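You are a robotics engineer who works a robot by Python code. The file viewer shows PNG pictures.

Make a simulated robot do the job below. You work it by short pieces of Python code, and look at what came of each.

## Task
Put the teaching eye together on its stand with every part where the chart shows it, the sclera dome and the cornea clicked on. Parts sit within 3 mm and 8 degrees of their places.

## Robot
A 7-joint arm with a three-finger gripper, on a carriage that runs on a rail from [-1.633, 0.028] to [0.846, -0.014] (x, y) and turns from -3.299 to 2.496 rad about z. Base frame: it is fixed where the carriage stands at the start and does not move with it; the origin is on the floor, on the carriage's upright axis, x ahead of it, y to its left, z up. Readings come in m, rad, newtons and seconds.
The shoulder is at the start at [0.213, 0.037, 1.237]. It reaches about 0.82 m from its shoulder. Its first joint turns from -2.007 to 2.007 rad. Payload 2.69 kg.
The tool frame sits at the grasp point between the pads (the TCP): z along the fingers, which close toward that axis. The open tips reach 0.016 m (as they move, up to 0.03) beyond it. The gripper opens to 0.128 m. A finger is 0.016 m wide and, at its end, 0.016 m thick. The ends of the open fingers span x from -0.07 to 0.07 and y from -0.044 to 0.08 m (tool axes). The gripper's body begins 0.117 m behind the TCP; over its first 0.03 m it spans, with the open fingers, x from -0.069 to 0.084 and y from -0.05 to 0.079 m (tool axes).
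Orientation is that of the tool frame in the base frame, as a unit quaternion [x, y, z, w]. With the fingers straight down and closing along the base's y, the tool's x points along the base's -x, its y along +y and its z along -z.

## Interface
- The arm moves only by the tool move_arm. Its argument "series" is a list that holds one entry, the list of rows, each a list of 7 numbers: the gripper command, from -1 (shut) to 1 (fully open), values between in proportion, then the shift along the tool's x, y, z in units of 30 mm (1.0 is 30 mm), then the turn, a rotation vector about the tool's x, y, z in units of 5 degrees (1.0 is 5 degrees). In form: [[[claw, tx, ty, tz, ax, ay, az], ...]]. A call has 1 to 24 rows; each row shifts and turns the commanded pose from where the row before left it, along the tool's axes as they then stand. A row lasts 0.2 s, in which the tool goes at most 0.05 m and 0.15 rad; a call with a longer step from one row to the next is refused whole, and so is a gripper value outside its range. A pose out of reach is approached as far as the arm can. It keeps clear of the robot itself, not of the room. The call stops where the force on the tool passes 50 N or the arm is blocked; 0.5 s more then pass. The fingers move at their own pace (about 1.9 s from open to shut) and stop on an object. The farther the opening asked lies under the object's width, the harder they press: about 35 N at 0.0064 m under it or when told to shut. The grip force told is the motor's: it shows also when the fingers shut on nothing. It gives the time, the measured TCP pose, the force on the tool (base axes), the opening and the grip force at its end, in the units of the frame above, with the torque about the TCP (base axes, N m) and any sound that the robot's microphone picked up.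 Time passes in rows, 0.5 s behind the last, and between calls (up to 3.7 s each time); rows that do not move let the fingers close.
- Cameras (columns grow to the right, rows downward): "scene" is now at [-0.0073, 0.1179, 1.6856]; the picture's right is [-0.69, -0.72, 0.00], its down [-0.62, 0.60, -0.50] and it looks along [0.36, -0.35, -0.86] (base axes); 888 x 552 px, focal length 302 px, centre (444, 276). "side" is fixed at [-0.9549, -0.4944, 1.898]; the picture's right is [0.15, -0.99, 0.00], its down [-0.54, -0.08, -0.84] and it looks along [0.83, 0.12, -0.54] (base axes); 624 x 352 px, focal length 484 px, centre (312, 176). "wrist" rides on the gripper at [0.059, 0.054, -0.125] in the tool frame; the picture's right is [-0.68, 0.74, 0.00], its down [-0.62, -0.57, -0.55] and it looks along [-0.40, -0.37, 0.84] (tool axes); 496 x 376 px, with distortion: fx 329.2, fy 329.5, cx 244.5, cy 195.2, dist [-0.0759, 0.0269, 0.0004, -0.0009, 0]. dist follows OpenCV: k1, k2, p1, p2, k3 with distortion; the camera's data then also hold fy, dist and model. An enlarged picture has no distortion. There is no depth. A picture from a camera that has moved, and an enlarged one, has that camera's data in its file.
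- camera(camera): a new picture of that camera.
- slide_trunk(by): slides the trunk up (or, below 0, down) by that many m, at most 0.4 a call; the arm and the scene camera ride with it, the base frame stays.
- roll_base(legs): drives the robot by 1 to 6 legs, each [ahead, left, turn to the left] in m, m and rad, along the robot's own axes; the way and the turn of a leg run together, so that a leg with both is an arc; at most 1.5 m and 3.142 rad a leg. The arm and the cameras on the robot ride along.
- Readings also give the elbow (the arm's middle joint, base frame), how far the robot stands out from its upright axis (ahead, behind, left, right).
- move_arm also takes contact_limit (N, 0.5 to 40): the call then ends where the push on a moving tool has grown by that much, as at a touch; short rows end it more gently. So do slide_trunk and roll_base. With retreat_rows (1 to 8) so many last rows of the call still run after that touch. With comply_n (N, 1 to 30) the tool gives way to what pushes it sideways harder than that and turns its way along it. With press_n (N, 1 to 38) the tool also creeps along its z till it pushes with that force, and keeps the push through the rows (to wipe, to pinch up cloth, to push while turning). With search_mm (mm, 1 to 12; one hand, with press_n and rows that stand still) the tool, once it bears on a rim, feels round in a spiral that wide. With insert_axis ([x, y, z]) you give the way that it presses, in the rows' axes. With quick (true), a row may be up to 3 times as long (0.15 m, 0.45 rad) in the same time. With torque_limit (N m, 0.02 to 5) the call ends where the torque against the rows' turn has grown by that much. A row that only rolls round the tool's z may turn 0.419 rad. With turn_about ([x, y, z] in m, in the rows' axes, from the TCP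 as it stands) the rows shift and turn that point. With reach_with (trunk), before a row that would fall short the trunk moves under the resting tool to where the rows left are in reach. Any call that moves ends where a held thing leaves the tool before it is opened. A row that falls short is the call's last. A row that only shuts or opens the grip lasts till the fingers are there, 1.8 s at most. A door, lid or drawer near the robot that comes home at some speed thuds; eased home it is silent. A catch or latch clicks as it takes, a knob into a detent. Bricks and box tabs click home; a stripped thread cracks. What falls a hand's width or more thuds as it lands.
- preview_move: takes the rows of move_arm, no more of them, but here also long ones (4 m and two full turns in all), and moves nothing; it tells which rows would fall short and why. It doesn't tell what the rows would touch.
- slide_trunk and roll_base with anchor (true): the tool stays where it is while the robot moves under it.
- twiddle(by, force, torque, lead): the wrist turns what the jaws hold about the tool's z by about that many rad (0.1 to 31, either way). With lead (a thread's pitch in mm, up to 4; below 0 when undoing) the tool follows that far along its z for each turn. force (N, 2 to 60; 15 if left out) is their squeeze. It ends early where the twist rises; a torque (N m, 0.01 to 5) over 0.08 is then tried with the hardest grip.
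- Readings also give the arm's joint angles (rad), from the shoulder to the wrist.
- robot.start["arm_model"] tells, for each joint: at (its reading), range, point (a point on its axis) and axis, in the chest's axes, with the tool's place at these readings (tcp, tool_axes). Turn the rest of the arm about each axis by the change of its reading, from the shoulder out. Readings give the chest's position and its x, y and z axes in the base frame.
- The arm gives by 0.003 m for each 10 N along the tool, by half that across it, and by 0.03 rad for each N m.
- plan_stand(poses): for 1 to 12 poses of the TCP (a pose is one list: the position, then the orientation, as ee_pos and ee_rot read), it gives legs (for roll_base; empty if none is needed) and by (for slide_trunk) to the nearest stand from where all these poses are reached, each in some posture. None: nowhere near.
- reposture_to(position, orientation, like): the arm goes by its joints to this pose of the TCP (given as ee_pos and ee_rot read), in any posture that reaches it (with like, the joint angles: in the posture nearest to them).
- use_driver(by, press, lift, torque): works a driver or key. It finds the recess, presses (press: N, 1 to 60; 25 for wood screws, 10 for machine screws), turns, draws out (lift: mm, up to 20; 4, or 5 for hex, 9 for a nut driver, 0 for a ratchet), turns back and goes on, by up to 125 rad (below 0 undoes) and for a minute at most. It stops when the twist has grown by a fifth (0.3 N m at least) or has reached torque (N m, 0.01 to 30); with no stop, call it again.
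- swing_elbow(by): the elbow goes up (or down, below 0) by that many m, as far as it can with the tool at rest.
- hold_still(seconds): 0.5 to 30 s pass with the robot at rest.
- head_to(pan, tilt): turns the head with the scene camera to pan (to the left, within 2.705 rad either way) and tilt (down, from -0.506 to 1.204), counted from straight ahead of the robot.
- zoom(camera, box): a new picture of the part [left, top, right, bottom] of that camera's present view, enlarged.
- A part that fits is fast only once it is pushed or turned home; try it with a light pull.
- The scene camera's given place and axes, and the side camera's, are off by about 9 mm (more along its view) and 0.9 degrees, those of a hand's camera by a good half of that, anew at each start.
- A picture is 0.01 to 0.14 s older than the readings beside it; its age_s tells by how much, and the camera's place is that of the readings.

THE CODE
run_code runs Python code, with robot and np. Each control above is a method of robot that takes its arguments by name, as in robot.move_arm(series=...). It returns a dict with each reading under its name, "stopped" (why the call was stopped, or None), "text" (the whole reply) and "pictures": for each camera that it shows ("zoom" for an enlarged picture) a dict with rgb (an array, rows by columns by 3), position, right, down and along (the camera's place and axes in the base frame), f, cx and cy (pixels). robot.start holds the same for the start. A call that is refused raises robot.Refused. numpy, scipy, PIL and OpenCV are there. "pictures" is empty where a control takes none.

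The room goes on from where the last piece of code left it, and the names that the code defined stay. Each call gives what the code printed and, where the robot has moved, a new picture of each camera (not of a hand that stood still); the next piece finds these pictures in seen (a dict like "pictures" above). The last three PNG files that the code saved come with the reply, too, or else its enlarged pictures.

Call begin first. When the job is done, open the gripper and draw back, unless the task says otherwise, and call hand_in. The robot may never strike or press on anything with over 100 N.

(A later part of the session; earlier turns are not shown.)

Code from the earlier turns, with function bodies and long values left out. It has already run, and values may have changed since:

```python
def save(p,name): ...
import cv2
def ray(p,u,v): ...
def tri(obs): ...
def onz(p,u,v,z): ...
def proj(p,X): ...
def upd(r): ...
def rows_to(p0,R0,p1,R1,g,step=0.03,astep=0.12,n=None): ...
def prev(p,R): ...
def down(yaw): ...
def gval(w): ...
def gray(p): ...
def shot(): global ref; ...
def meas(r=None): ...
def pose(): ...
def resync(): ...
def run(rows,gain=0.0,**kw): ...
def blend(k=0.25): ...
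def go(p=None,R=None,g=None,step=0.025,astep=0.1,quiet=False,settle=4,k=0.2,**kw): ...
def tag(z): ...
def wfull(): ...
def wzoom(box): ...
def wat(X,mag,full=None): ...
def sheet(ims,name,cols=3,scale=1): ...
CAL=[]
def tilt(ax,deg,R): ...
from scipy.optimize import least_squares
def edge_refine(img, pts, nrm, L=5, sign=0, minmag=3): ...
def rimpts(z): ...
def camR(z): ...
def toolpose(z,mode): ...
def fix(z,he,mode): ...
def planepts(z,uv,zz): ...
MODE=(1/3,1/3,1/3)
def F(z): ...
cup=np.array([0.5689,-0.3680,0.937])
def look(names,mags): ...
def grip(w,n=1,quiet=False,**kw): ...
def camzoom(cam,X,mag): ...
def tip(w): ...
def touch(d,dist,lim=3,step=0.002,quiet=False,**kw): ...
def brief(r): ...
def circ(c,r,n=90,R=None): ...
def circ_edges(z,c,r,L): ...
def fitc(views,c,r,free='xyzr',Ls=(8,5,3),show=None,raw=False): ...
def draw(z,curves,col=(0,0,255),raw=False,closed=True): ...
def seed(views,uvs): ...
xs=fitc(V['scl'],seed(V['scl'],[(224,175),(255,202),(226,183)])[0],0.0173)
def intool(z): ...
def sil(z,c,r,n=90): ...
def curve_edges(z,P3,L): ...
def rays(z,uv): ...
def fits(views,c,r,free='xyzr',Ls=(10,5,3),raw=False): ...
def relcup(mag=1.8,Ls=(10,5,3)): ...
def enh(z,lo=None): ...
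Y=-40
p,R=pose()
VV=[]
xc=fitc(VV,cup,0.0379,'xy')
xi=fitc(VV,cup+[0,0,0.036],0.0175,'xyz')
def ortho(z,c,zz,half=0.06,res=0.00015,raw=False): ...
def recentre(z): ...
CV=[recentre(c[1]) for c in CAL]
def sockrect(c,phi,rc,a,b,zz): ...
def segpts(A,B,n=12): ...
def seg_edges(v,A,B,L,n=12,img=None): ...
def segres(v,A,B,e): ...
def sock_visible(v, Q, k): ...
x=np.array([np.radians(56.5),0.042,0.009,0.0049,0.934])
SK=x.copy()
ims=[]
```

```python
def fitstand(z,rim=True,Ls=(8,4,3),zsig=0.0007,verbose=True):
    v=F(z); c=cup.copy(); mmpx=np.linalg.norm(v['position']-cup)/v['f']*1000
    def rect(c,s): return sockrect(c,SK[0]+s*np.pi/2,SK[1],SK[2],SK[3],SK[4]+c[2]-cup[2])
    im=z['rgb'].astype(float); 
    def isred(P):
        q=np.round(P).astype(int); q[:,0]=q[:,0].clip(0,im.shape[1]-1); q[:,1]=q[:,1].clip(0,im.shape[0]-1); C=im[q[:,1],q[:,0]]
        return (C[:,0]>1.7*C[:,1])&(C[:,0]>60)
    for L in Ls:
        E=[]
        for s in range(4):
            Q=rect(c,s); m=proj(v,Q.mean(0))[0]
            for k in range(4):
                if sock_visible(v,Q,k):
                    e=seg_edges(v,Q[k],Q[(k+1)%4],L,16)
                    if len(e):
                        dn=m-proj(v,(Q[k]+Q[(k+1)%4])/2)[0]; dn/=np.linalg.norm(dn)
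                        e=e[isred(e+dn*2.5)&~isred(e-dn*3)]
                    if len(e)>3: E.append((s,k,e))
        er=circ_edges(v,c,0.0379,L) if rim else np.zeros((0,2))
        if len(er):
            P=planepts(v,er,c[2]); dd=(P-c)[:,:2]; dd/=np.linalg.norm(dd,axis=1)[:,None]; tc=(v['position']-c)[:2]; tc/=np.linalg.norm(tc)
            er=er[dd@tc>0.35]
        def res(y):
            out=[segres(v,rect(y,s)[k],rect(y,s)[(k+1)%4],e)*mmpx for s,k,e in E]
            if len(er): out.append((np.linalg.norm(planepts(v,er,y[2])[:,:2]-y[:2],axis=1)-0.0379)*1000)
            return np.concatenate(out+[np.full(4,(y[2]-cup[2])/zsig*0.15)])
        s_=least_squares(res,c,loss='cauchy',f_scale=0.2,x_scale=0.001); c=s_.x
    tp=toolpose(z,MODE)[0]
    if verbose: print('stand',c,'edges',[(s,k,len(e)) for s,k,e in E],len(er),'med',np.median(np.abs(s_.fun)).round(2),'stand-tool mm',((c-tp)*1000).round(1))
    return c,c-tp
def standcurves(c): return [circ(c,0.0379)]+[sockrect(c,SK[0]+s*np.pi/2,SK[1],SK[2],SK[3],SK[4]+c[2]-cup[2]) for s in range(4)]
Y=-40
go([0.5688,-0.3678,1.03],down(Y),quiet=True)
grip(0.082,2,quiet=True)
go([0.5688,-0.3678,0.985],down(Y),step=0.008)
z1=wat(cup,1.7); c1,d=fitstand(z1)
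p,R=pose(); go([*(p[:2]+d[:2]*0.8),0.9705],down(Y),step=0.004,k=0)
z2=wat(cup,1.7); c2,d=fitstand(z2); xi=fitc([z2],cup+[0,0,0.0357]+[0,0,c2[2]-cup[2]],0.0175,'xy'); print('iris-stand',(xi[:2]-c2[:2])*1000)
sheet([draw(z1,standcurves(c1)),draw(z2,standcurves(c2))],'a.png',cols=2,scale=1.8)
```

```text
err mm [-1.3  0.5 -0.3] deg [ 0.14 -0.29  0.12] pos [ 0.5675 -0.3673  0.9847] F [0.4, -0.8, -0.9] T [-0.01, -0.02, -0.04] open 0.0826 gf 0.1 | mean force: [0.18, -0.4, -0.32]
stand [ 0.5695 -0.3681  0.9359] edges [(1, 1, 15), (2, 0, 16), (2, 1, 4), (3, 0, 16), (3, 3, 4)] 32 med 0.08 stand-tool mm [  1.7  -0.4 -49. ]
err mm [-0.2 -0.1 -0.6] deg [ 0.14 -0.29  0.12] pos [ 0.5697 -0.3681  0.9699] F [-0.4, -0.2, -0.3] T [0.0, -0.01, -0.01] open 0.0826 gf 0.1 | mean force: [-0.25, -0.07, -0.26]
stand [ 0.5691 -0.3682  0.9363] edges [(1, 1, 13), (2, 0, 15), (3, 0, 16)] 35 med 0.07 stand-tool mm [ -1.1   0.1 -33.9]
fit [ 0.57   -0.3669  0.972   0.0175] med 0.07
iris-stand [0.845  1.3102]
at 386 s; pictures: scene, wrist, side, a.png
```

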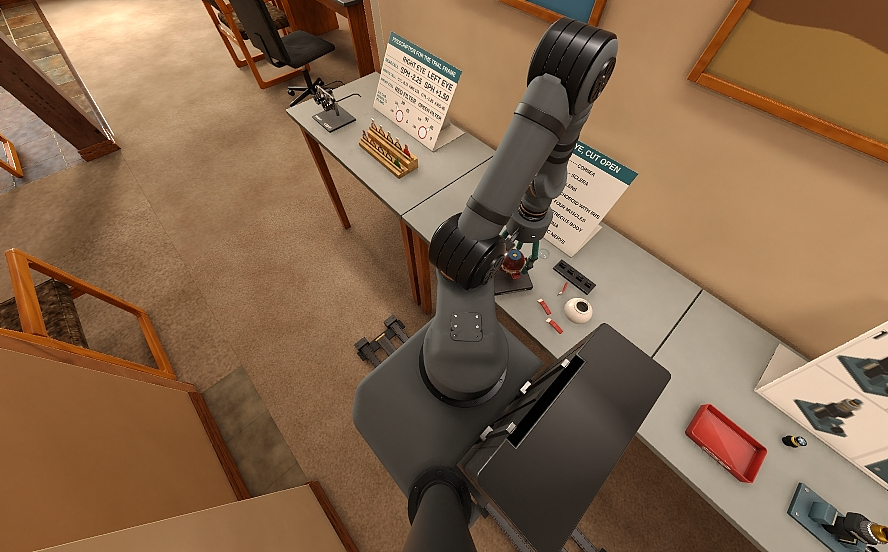

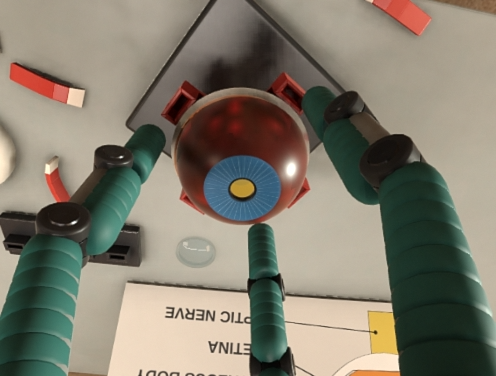

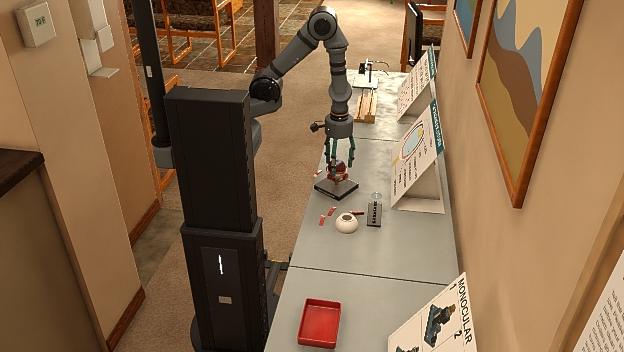

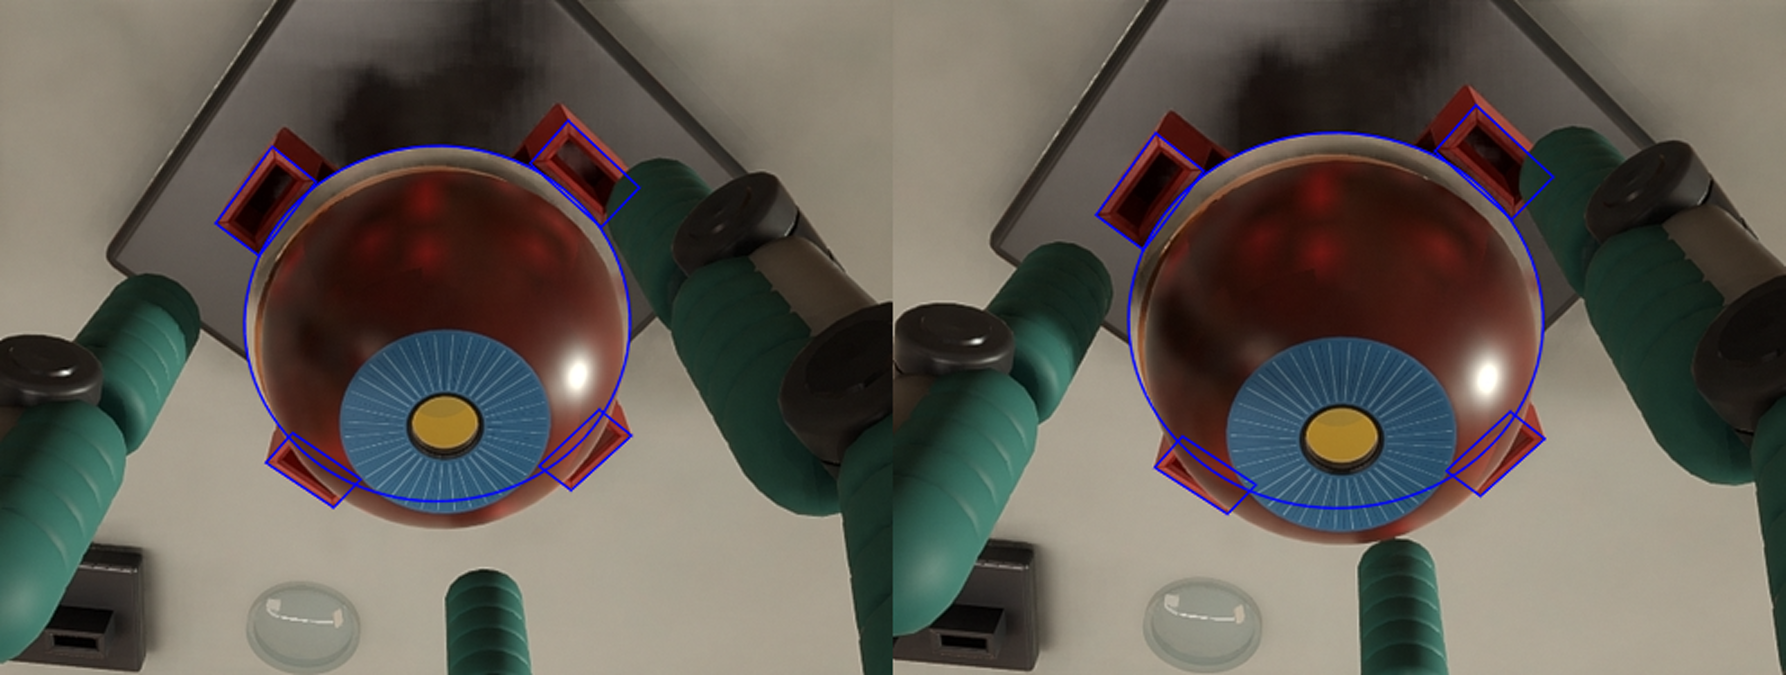

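```python
for it in range(4):
    if np.linalg.norm(d[:2])<0.0005: break
    p,R=pose(); go([*(p[:2]+d[:2]*0.6),p[2]],down(Y),step=0.004,k=0,quiet=True)
    z2=wat(cup,1.7); c2,d=fitstand(z2)
grip(0.073,2)
grip(0.0668,3)
z2=wat(cup,1.7); c2,d=fitstand(z2); xi=fitc([z2],cup+[0,0,0.0357]+[0,0,c2[2]-cup[2]],0.0175,'xy'); print('iris-stand',(xi[:2]-c2[:2])*1000)
grip(0.084,2)
z3=wat(cup,1.7); c3,d=fitstand(z3); xi=fitc([z3],cup+[0,0,0.0357]+[0,0,c3[2]-cup[2]],0.0175,'xy'); print('iris-stand',(xi[:2]-c3[:2])*1000)
sheet([draw(z2,standcurves(c2)),z3],'a.png',cols=2,scale=1.8)
```

```text
stand [ 0.569  -0.3682  0.9363] edges [(1, 1, 13), (2, 0, 16), (3, 0, 16)] 35 med 0.08 stand-tool mm [ -1.    0.1 -33.9]
stand [ 0.5689 -0.3677  0.9361] edges [(1, 1, 15), (2, 0, 16), (3, 0, 16)] 33 med 0.07 stand-tool mm [  0.4   0.2 -33.8]
pos [ 0.5679 -0.3682  0.9699] F [0.0, -0.1, 0.7] T [-0.01, 0.02, 0.0] open 0.0735 gf 0.0 | mean force: [-0.09, 0.25, 0.18]
pos [ 0.568  -0.3681  0.97  ] F [-1.4, 1.2, -0.5] T [-0.01, -0.03, 0.04] open 0.0683 gf 4.4 | mean force: [-0.06, -0.04, -0.01]
stand [ 0.5689 -0.3678  0.9365] edges [(1, 1, 11), (2, 0, 5), (3, 0, 16)] 29 med 0.07 stand-tool mm [  0.7   0.3 -34. ]
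fit [ 0.5684 -0.3679  0.9722  0.0175] med 0.08
iris-stand [-0.4671 -0.1229]
pos [ 0.568  -0.3681  0.97  ] F [0.0, -1.0, 0.2] T [0.04, 0.02, 0.01] open 0.0838 gf 0.0 | mean force: [-0.01, -0.04, 0.06]
stand [ 0.5689 -0.3678  0.9364] edges [(1, 1, 14), (2, 0, 6), (3, 0, 16)] 34 med 0.01 stand-tool mm [  0.7   0.3 -34. ]
fit [ 0.5683 -0.3677  0.9721  0.0175] med 0.07
iris-stand [-0.5488  0.1036]
at 392 s; pictures: scene, wrist, side, a.png
```

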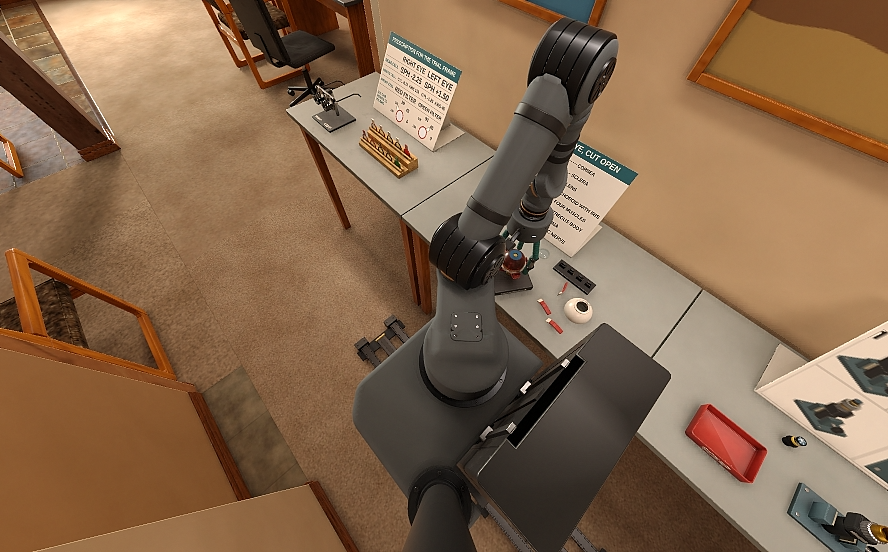

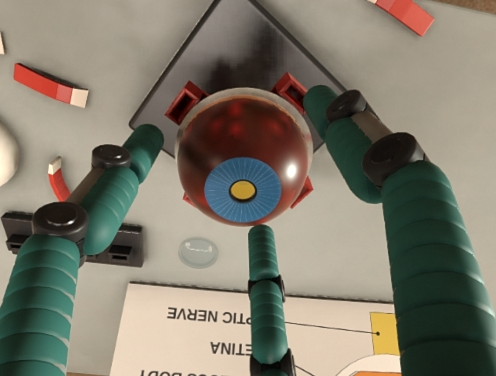

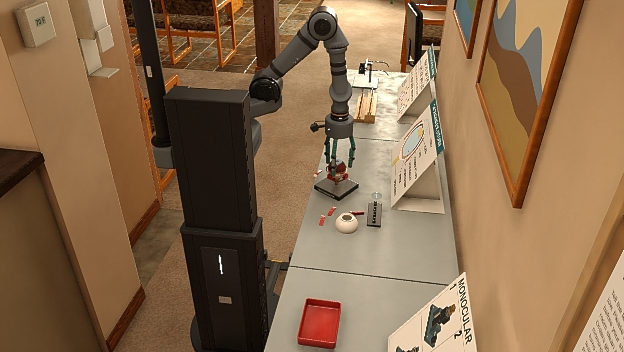

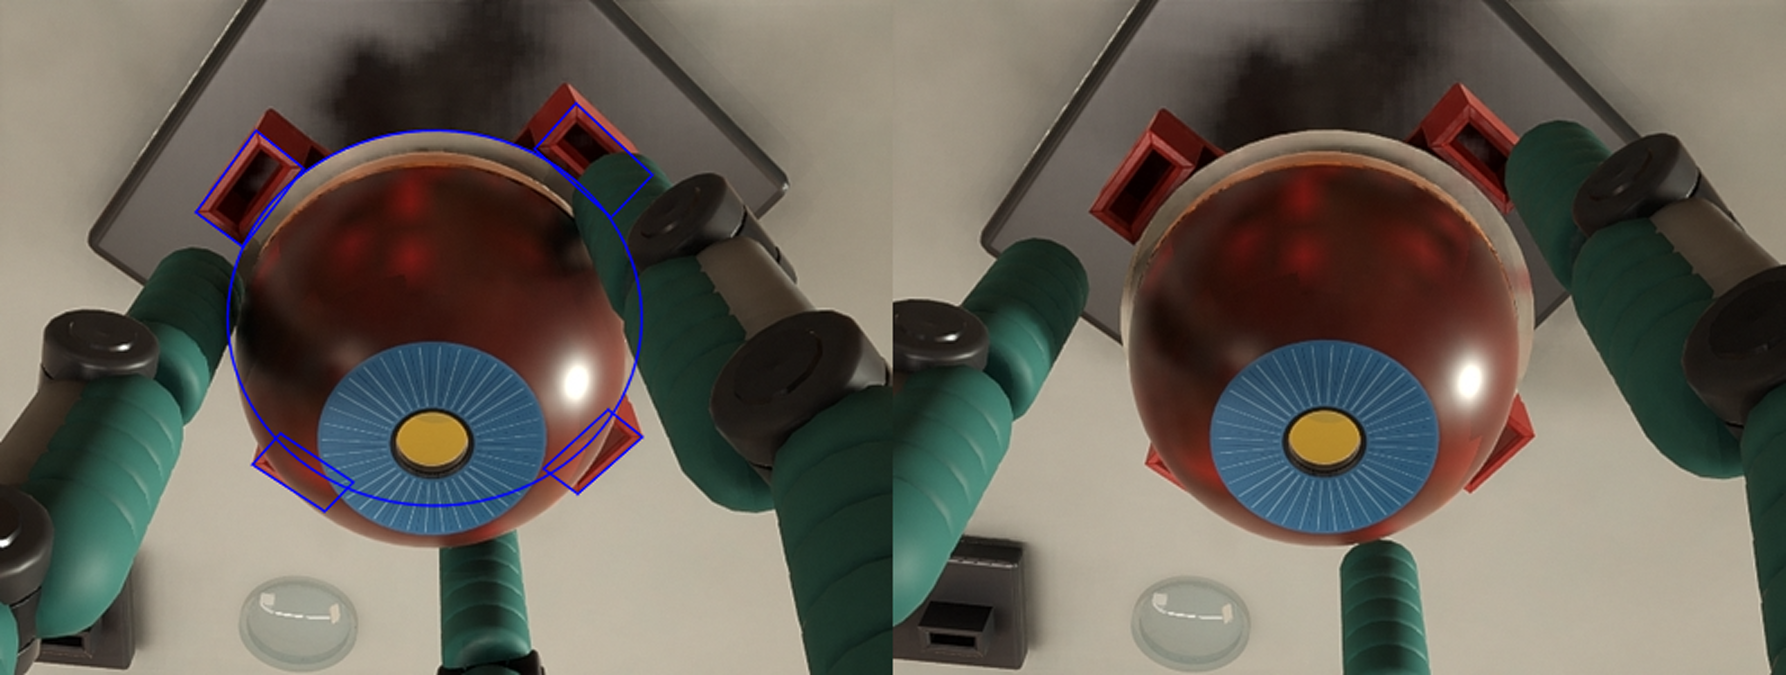

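```python
p,R=pose(); go([p[0],p[1],1.03],down(Y),step=0.008,quiet=True)
grip(0.094,2,quiet=True)
go([*xs[:2],1.03],down(Y),quiet=True)
go([*xs[:2],0.94],down(Y),step=0.015)
z1=wat(xs[:3],2.0); x1=fitc([z1],xs[:3],xs[3],'xy')
def fingers(p,R,w,dz=None):
    out=[]
    for a in (90,210,330):
        c=np.array([(w/2+0.008)*np.cos(np.radians(a)),(w/2+0.008)*np.sin(np.radians(a)),tip(w)])
        out.append(R.apply(circ(c,0.008,24))+p)
    return out
f=wfull()
sheet([draw(f,fingers(np.r_[x1[:2],0.881],down(Y),0.094)),draw(z1,[circ(x1[:3],x1[3])])],'a.png',cols=2,scale=1.8)
```

```text
err mm [-0.3  1.  -1.7] deg [-0.07  0.15  0.12] pos [ 0.3444 -0.4262  0.9383] F [0.2, -0.5, -0.1] T [-0.01, 0.0, 0.01] open 0.094 gf 0.0 | mean force: [0.22, 0.0, -0.48]
fit [ 0.3458 -0.4269  0.888   0.0168] med 0.07
at 401 s; pictures: scene, wrist, side, a.png
```

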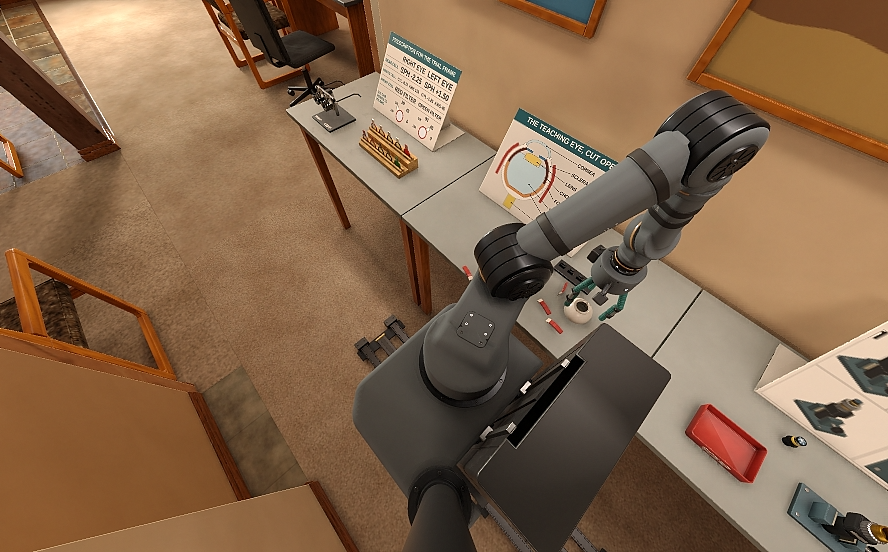

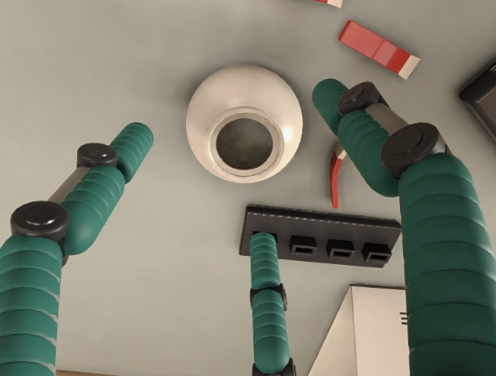

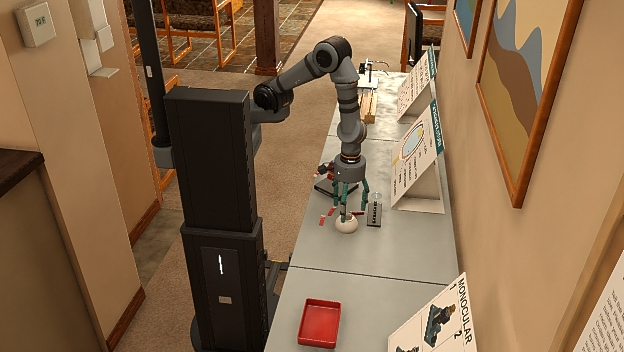

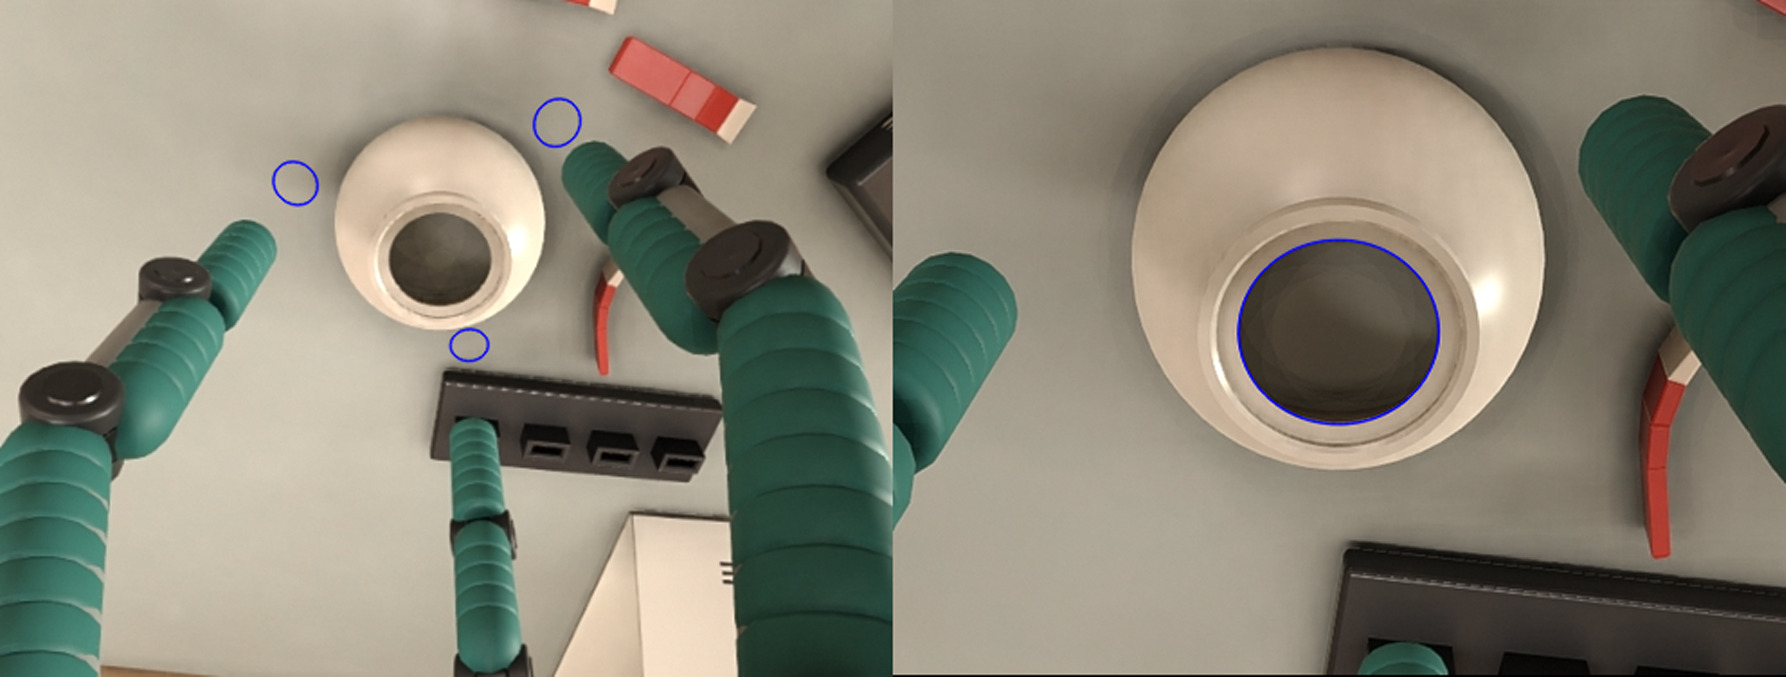

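```python
go([*x1[:2],0.90],down(Y),step=0.008)
z2=wat(xs[:3],1.8); x2=fitc([z2],x1[:3],x1[3],'xy'); tp=toolpose(z2,MODE)[0]; dd=x2[:2]-tp[:2]; print(dd*1000)
p,R=pose(); r=go([*(p[:2]+0.7*dd),0.8812],down(Y),step=0.004,contact_limit=5)
if not r['stopped']:
    grip(0.083,2)
    grip(0.0735,3)
    p,R=pose(); go(p+[0,0,0.025],down(Y),step=0.005)
    z2=wat(xs[:3]+[0,0,0.01],1.6); x2=fitc([intool(z2)],[0,0,-0.007],xs[3],'xyz',raw=True)
    sheet([draw(intool(z2),[circ(x2[:3],xs[3]),circ(x2[:3]+[0,0,0.039],0.038)],raw=True)],'a.png',cols=1,scale=1.5)
```

```text
err mm [-0.2  2.1  0.1] deg [-0.07  0.15  0.12] pos [ 0.3456 -0.4248  0.9001] F [-0.7, -0.2, 0.5] T [0.02, 0.0, 0.05] open 0.094 gf 0.1 | mean force: [-0.03, 0.11, 0.12]
fit [ 0.3456 -0.4263  0.888   0.0168] med 0.15
[-0.0437 -0.7106]
err mm [ 0.2 -1.4 -0.3] deg [-0.07  0.15  0.12] pos [ 0.3459 -0.4283  0.8809] F [0.2, 0.2, -0.3] T [0.03, -0.02, 0.0] open 0.094 gf 0.1 | mean force: [0.15, -0.47, -0.09]
pos [ 0.3459 -0.4284  0.881 ] F [0.1, 0.5, 0.6] T [-0.03, 0.0, -0.02] open 0.0832 gf 0.0 | mean force: [0.17, -0.02, 0.2]
pos [ 0.3459 -0.4283  0.8812] F [0.6, 0.0, 2.8] T [0.0, -0.03, -0.01] open 0.0769 gf 15.0 | mean force: [-0.01, -0.08, 2.19]
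err mm [ 1.6 -0.9 -0.5] deg [-0.07  0.15  0.12] pos [ 0.3474 -0.4281  0.9056] F [0.8, -0.3, -0.7] T [-0.02, 0.01, -0.02] open 0.0769 gf 15.0 | mean force: [-0.27, 0.1, -0.02]
fit [-0.0001 -0.     -0.0063  0.0168] med 0.15
at 410 s; pictures: scene, wrist, side, a.png
```

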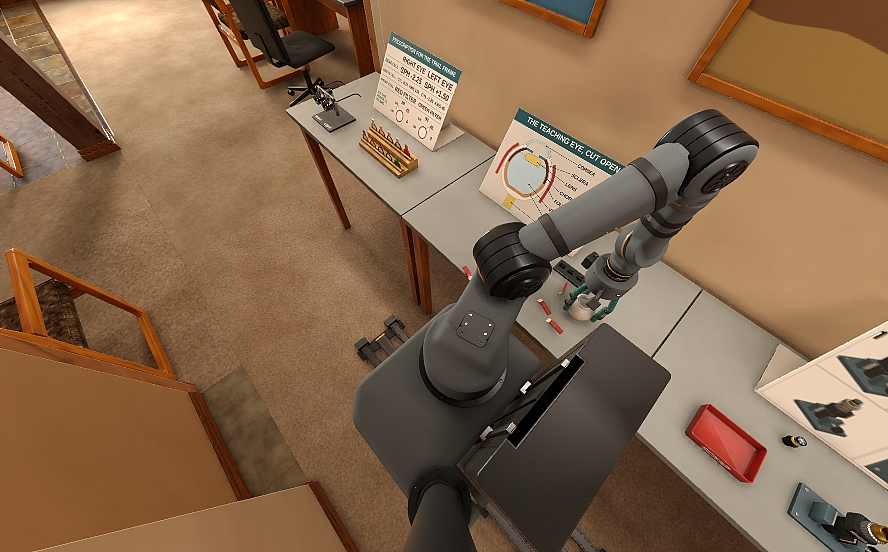

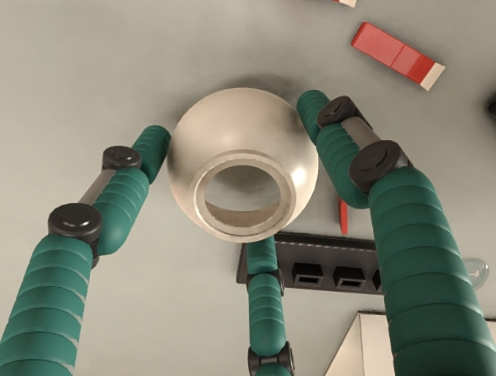

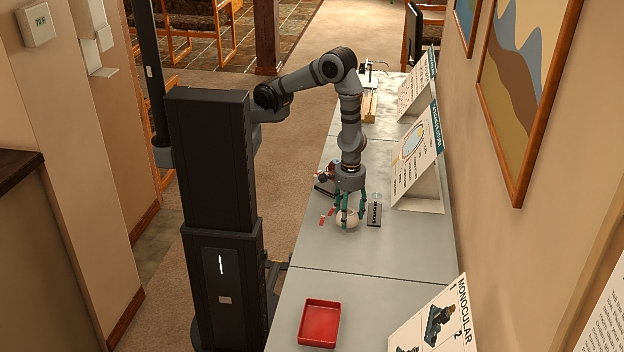

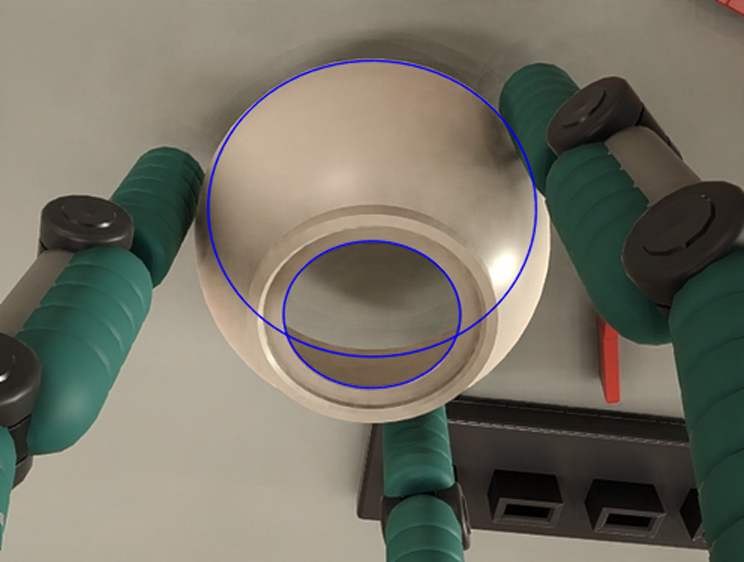

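```python
p,R=pose()
go([p[0],p[1],1.03],down(Y),step=0.015,quiet=True)
go([0.5686,-0.3679,1.03],down(Y),step=0.02)
go([0.5686,-0.3679,1.005],down(Y),step=0.008)
z1=wat(cup,1.7); c1,d=fitstand(z1,zsig=0.0003)
p,R=pose(); go([*(p[:2]+0.6*d[:2]),0.99],down(Y),step=0.004,k=0,contact_limit=4)
z2=wat(cup,1.7); c2,d=fitstand(z2,zsig=0.0003)
sheet([draw(z1,standcurves(c1)),draw(z2,standcurves(c2))],'a.png',cols=2,scale=1.8)
```

```text
err mm [-0.2  0.   1.8] deg [0.25 0.03 0.27] pos [ 0.5684 -0.3679  1.0318] F [0.7, 0.2, 0.1] T [0.03, -0.01, -0.02] open 0.0769 gf 14.9 | mean force: [-0.27, -0.18, -0.26]
err mm [-0.2  0.6  1.5] deg [ 0.22 -0.08  0.27] pos [ 0.5684 -0.3673  1.0065] F [0.3, -0.1, -1.7] T [0.0, -0.01, 0.03] open 0.0769 gf 14.7 | mean force: [0.04, -0.13, -0.5]
stand [ 0.569  -0.3685  0.9371] edges [(0, 3, 11), (1, 1, 14), (2, 1, 4)] 33 med 0.05 stand-tool mm [  0.5  -1.  -68.6]
err mm [-0.4  0.5 -0.1] deg [ 0.22 -0.08  0.27] pos [ 0.5685 -0.3679  0.9899] F [0.3, -0.1, 0.3] T [0.01, 0.02, 0.01] open 0.0769 gf 14.7 | mean force: [-0.15, 0.33, -0.69]
stand [ 0.5688 -0.3671  0.9369] edges [(0, 3, 7), (1, 1, 16)] 33 med 0.02 stand-tool mm [ -0.    1.2 -53. ]
at 420 s; pictures: scene, wrist, side, a.png
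```

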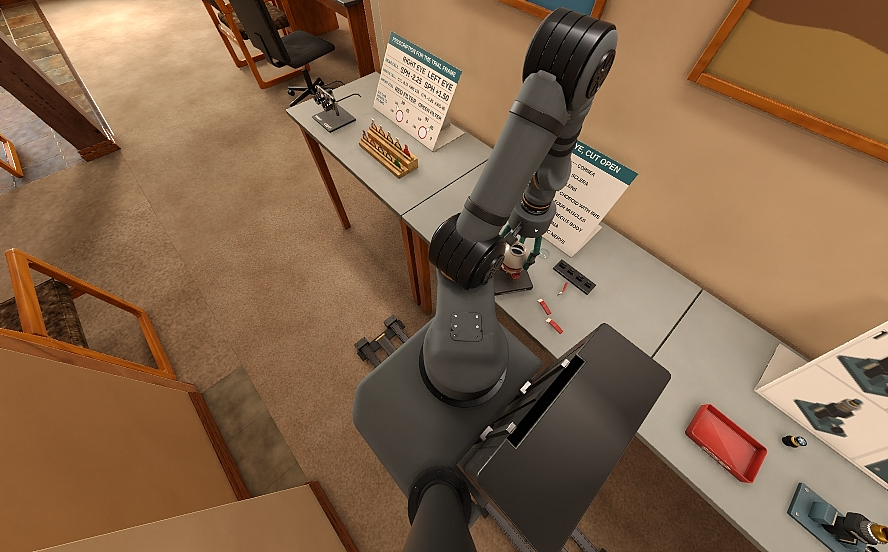

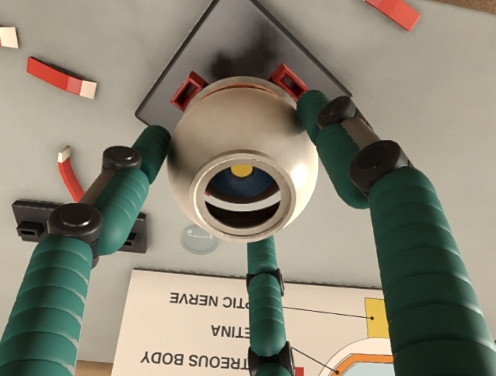

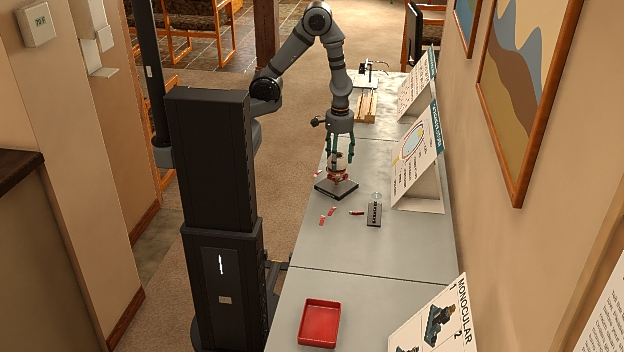

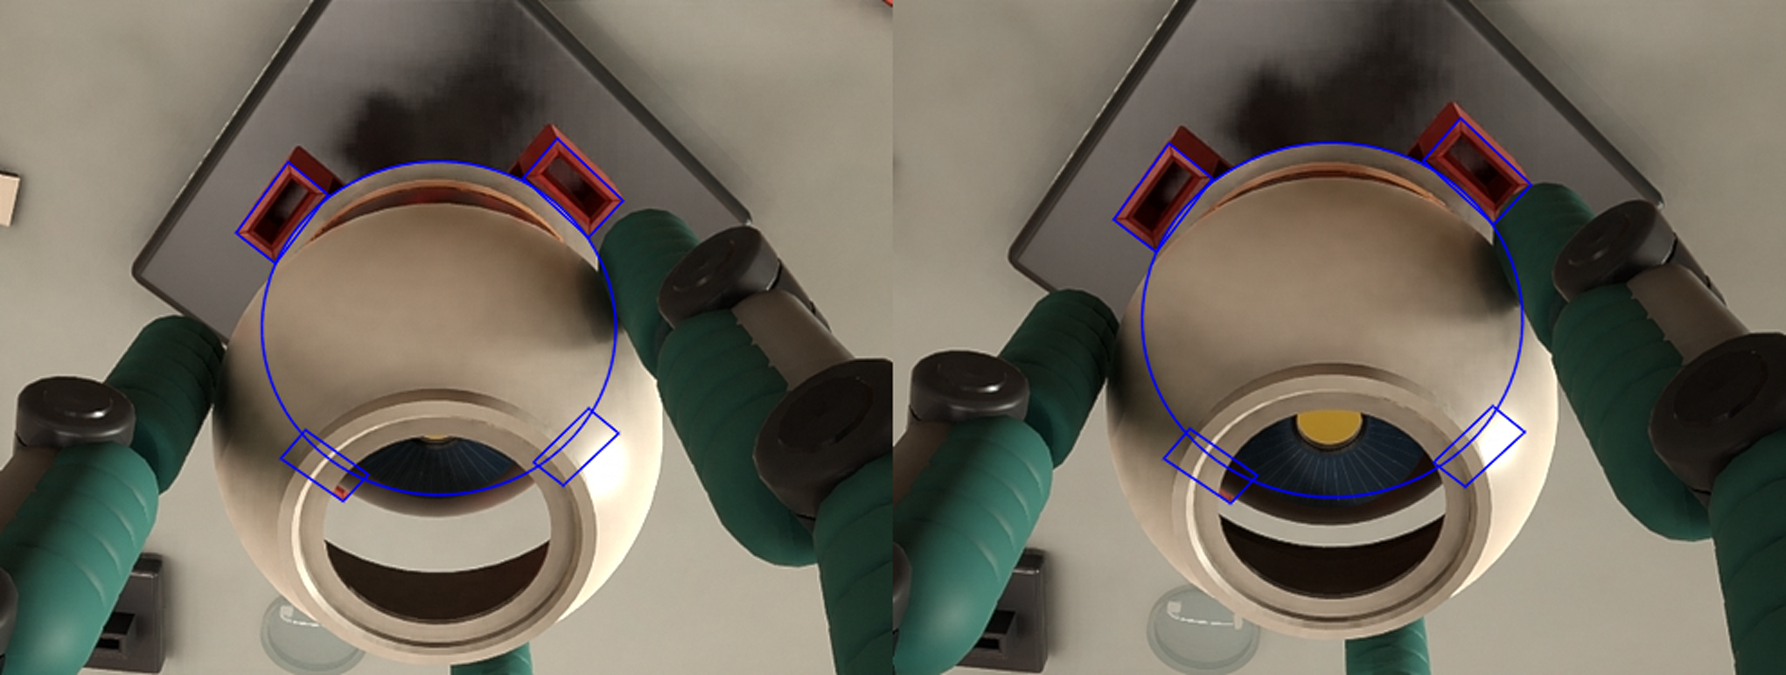

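```python
cup[2]=0.9364; SK[4]=0.9334
p,R=pose(); go([p[0],p[1]+0.0005,0.981],down(Y),step=0.002,k=0,contact_limit=3)
z1=wat(cup,1.7); c1,d=fitstand(z1,zsig=0.0003)
if np.linalg.norm(d[:2])>0.0006:
    p,R=pose(); go([*(p[:2]+0.6*d[:2]),0.979],down(Y),step=0.001,k=0,contact_limit=3)
    z1=wat(cup,1.7); c1,d=fitstand(z1,zsig=0.0003)
r=touch([0,0,-1],0.014,3,0.0008)
z2=wat(cup,1.7); c2,d=fitstand(z2,zsig=0.0003,rim=False)
sheet([draw(z1,standcurves(c1)),draw(z2,standcurves(c2)[1:]),camzoom('side',cup,6)],'a.png',cols=3,scale=1.1)
```

```text
err mm [-0.1 -0.2  0.5] deg [0.25 0.03 0.27] pos [ 0.5688 -0.3681  0.9815] F [0.4, -0.1, -0.5] T [-0.02, 0.01, -0.01] open 0.0769 gf 14.6 | mean force: [-0.03, -0.03, -0.4]
stand [ 0.5693 -0.3677  0.9364] edges [(1, 1, 15)] 31 med 0.01 stand-tool mm [  0.7   0.3 -44.6]
err mm [-0.7 -1.3  0.2] deg [0.25 0.03 0.27] pos [ 0.5686 -0.369   0.9792] F [0.9, -0.2, -0.5] T [-0.02, 0.0, 0.0] open 0.0769 gf 14.9 | mean force: [0.09, 0.03, -0.39]
stand [ 0.5694 -0.3678  0.9365] edges [(1, 1, 15)] 33 med 0.07 stand-tool mm [  0.    0.9 -42.6]
pos [ 0.5688 -0.3677  0.9678] F [1.0, -0.7, 0.1] T [-0.03, 0.02, 0.03] open 0.0769 gf 14.8 | heard: snap | stopped in row 17: the force on the tool changed by as much as was asked; the commanded pose now lies on the row's line, as far along as the tool got
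stand [ 2.4183 -1.5717  0.9364] edges [] 0 med 0.0 stand-tool mm [ 1848.7 -1203.8   -31.9]
at 427 s; pictures: scene, wrist, side
```

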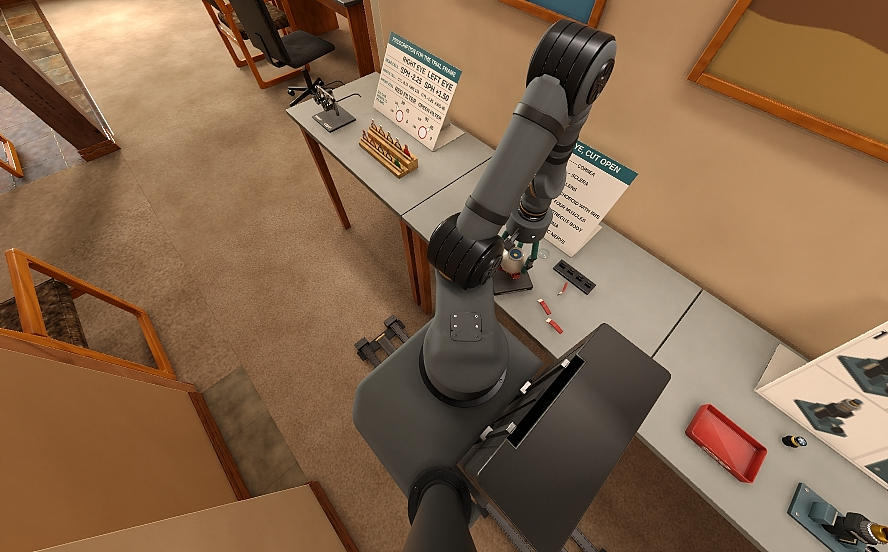

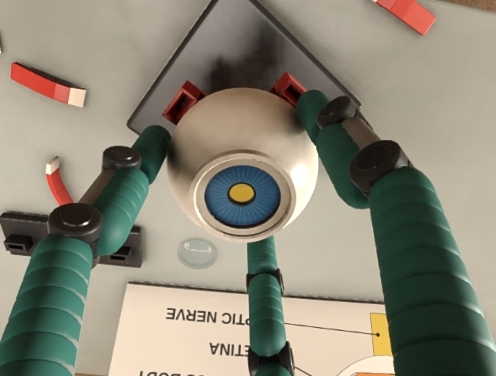

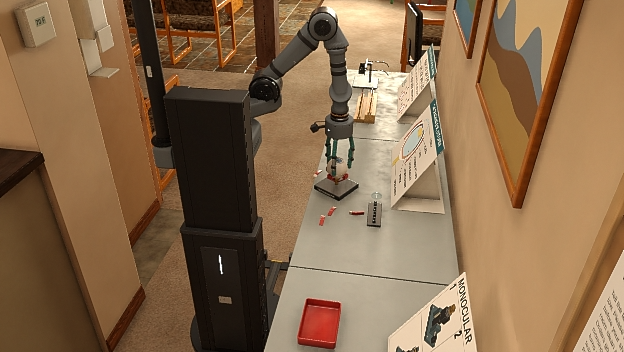

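```python
print(pose()[0])
r=touch([0,0,-1],0.004,8,0.0005)
r=touch([0,0,1],0.003,2.0,0.0003)
r=upd(robot.hold_still(seconds=0.6)); brief(r)
z2=wat(cup,1.7)
sheet([z2,camzoom('side',cup,6)],'a.png',cols=2,scale=1.4)
```

```text
[ 0.5693 -0.3677  0.9678]
pos [ 0.5688 -0.3677  0.9678] F [0.4, 0.3, 0.9] T [-0.03, 0.0, -0.04] open 0.0769 gf 15.4 | stopped in row 6: the force on the tool changed by as much as was asked; the commanded pose now lies on the row's line, as far along as the tool got
pos [ 0.5688 -0.3677  0.9678] F [-0.4, 0.1, 0.5] T [-0.01, 0.01, 0.02] open 0.0769 gf 15.3 | stopped in row 3: the force on the tool changed by as much as was asked; the commanded pose now lies on the row's line, as far along as the tool got
pos [ 0.5688 -0.3677  0.9678] F [0.1, 0.6, -0.3] T [-0.03, 0.03, 0.01] open 0.0769 gf 15.3 | mean force: [0.23, 0.07, -0.22]
at 431 s; pictures: scene, wrist, side, a.png
```

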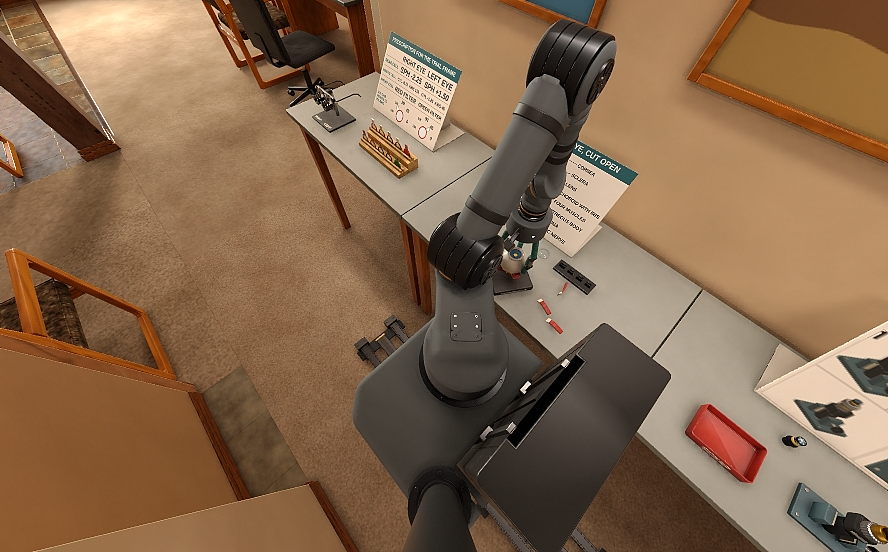

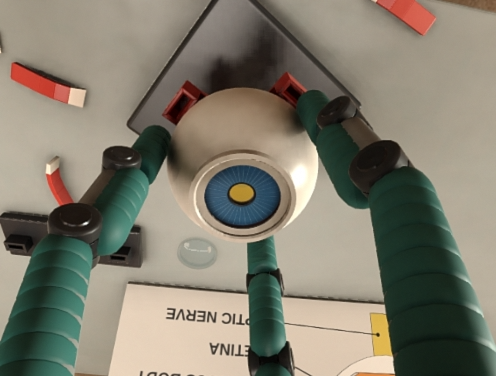

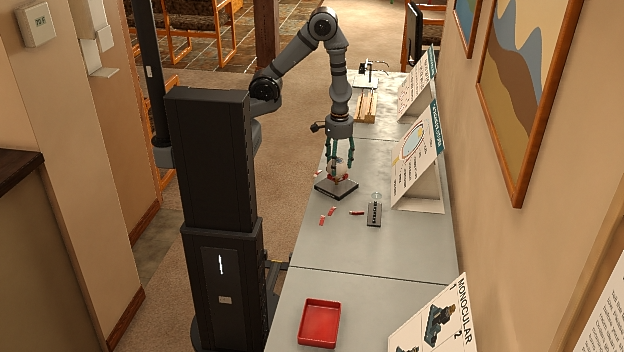

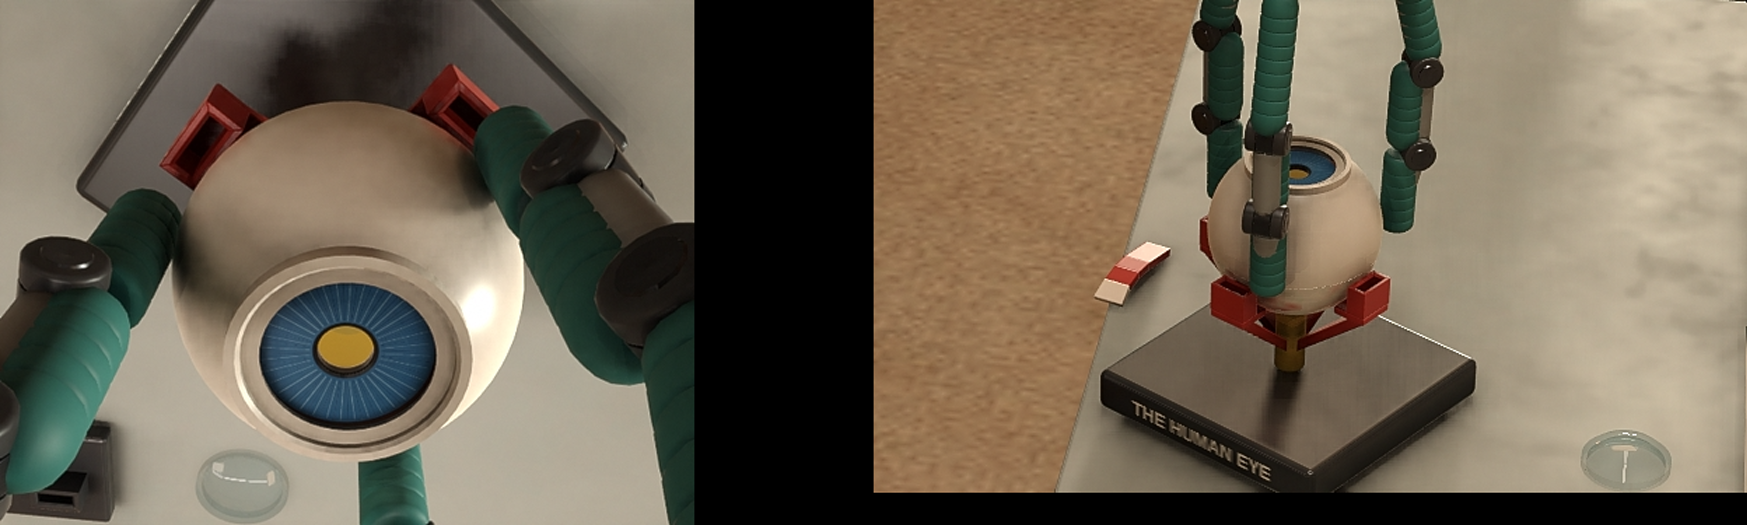

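```python
grip(0.095,3)
p,R=pose(); go([p[0],p[1],1.035],down(Y),step=0.008,quiet=True)
VC=[]
for yaw in [-40,-150]:
    go([0.569,-0.368,1.035],down(yaw),quiet=True); VC.append(wat(cup+[0,0,0.02],2.3))
xh=fitc(VC,cup+[0,0,0.039],0.0168,'xyz')
grip(0.07,2,quiet=True)
ims=[draw(v,[circ(xh[:3],xh[3]),circ(xh[:3]+[0,0,0.003],0.0235)]) for v in VC]
for p,yaw in [([0.545,-0.49,1.03],-100),([0.545,-0.505,0.95],-90),([0.545,-0.505,0.95],-40),([0.545,-0.505,0.95],10)]:
    t=prev(p,down(yaw))
    if 'every row' not in t: print(t); continue
    go(p,down(yaw),step=0.015)
    if p[2]<1: ims+=look(['cor'],[3.5])
sheet([enh(dict(rgb=i['rgb'] if isinstance(i,dict) else i)) for i in ims],'a.png',cols=3,scale=1.3)
```

```text
pos [ 0.5688 -0.3677  0.9678] F [0.0, -0.7, -0.3] T [0.0, 0.0, 0.01] open 0.0952 gf 0.1 | mean force: [0.11, 0.06, -0.04]
fit [ 0.5691 -0.3679  0.9751  0.0168] med 0.13
err mm [ 0.9  1.6 -0.9] deg [0.25 0.06 0.02] pos [ 0.5459 -0.4884  1.0291] F [0.0, -0.1, -0.2] T [0.02, 0.01, -0.02] open 0.07 gf 0.1 | mean force: [0.35, -0.18, -0.21]
err mm [-0.4  0.5  0.2] deg [ 0.08 -0.24 -0.16] pos [ 0.5446 -0.5045  0.9502] F [-0.4, -0.1, 0.2] T [0.02, -0.02, 0.01] open 0.07 gf 0.0 | mean force: [-0.21, -0.15, -0.53]
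err mm [-1.2 -0.9  1.1] deg [ 0.15  0.07 -0.24] pos [ 0.5438 -0.5059  0.9511] F [-0.1, 0.5, 0.1] T [0.02, 0.03, -0.02] open 0.07 gf 0.1 | mean force: [0.1, -0.14, 0.32]
err mm [-1.8 -1.1  0.1] deg [-0.12  0.1   0.1 ] pos [ 0.5432 -0.5061  0.9501] F [-0.7, -0.5, 0.3] T [-0.05, 0.02, 0.02] open 0.07 gf 0.0 | mean force: [-0.07, -0.31, 0.11]
at 452 s; pictures: scene, wrist, side, a.png
```

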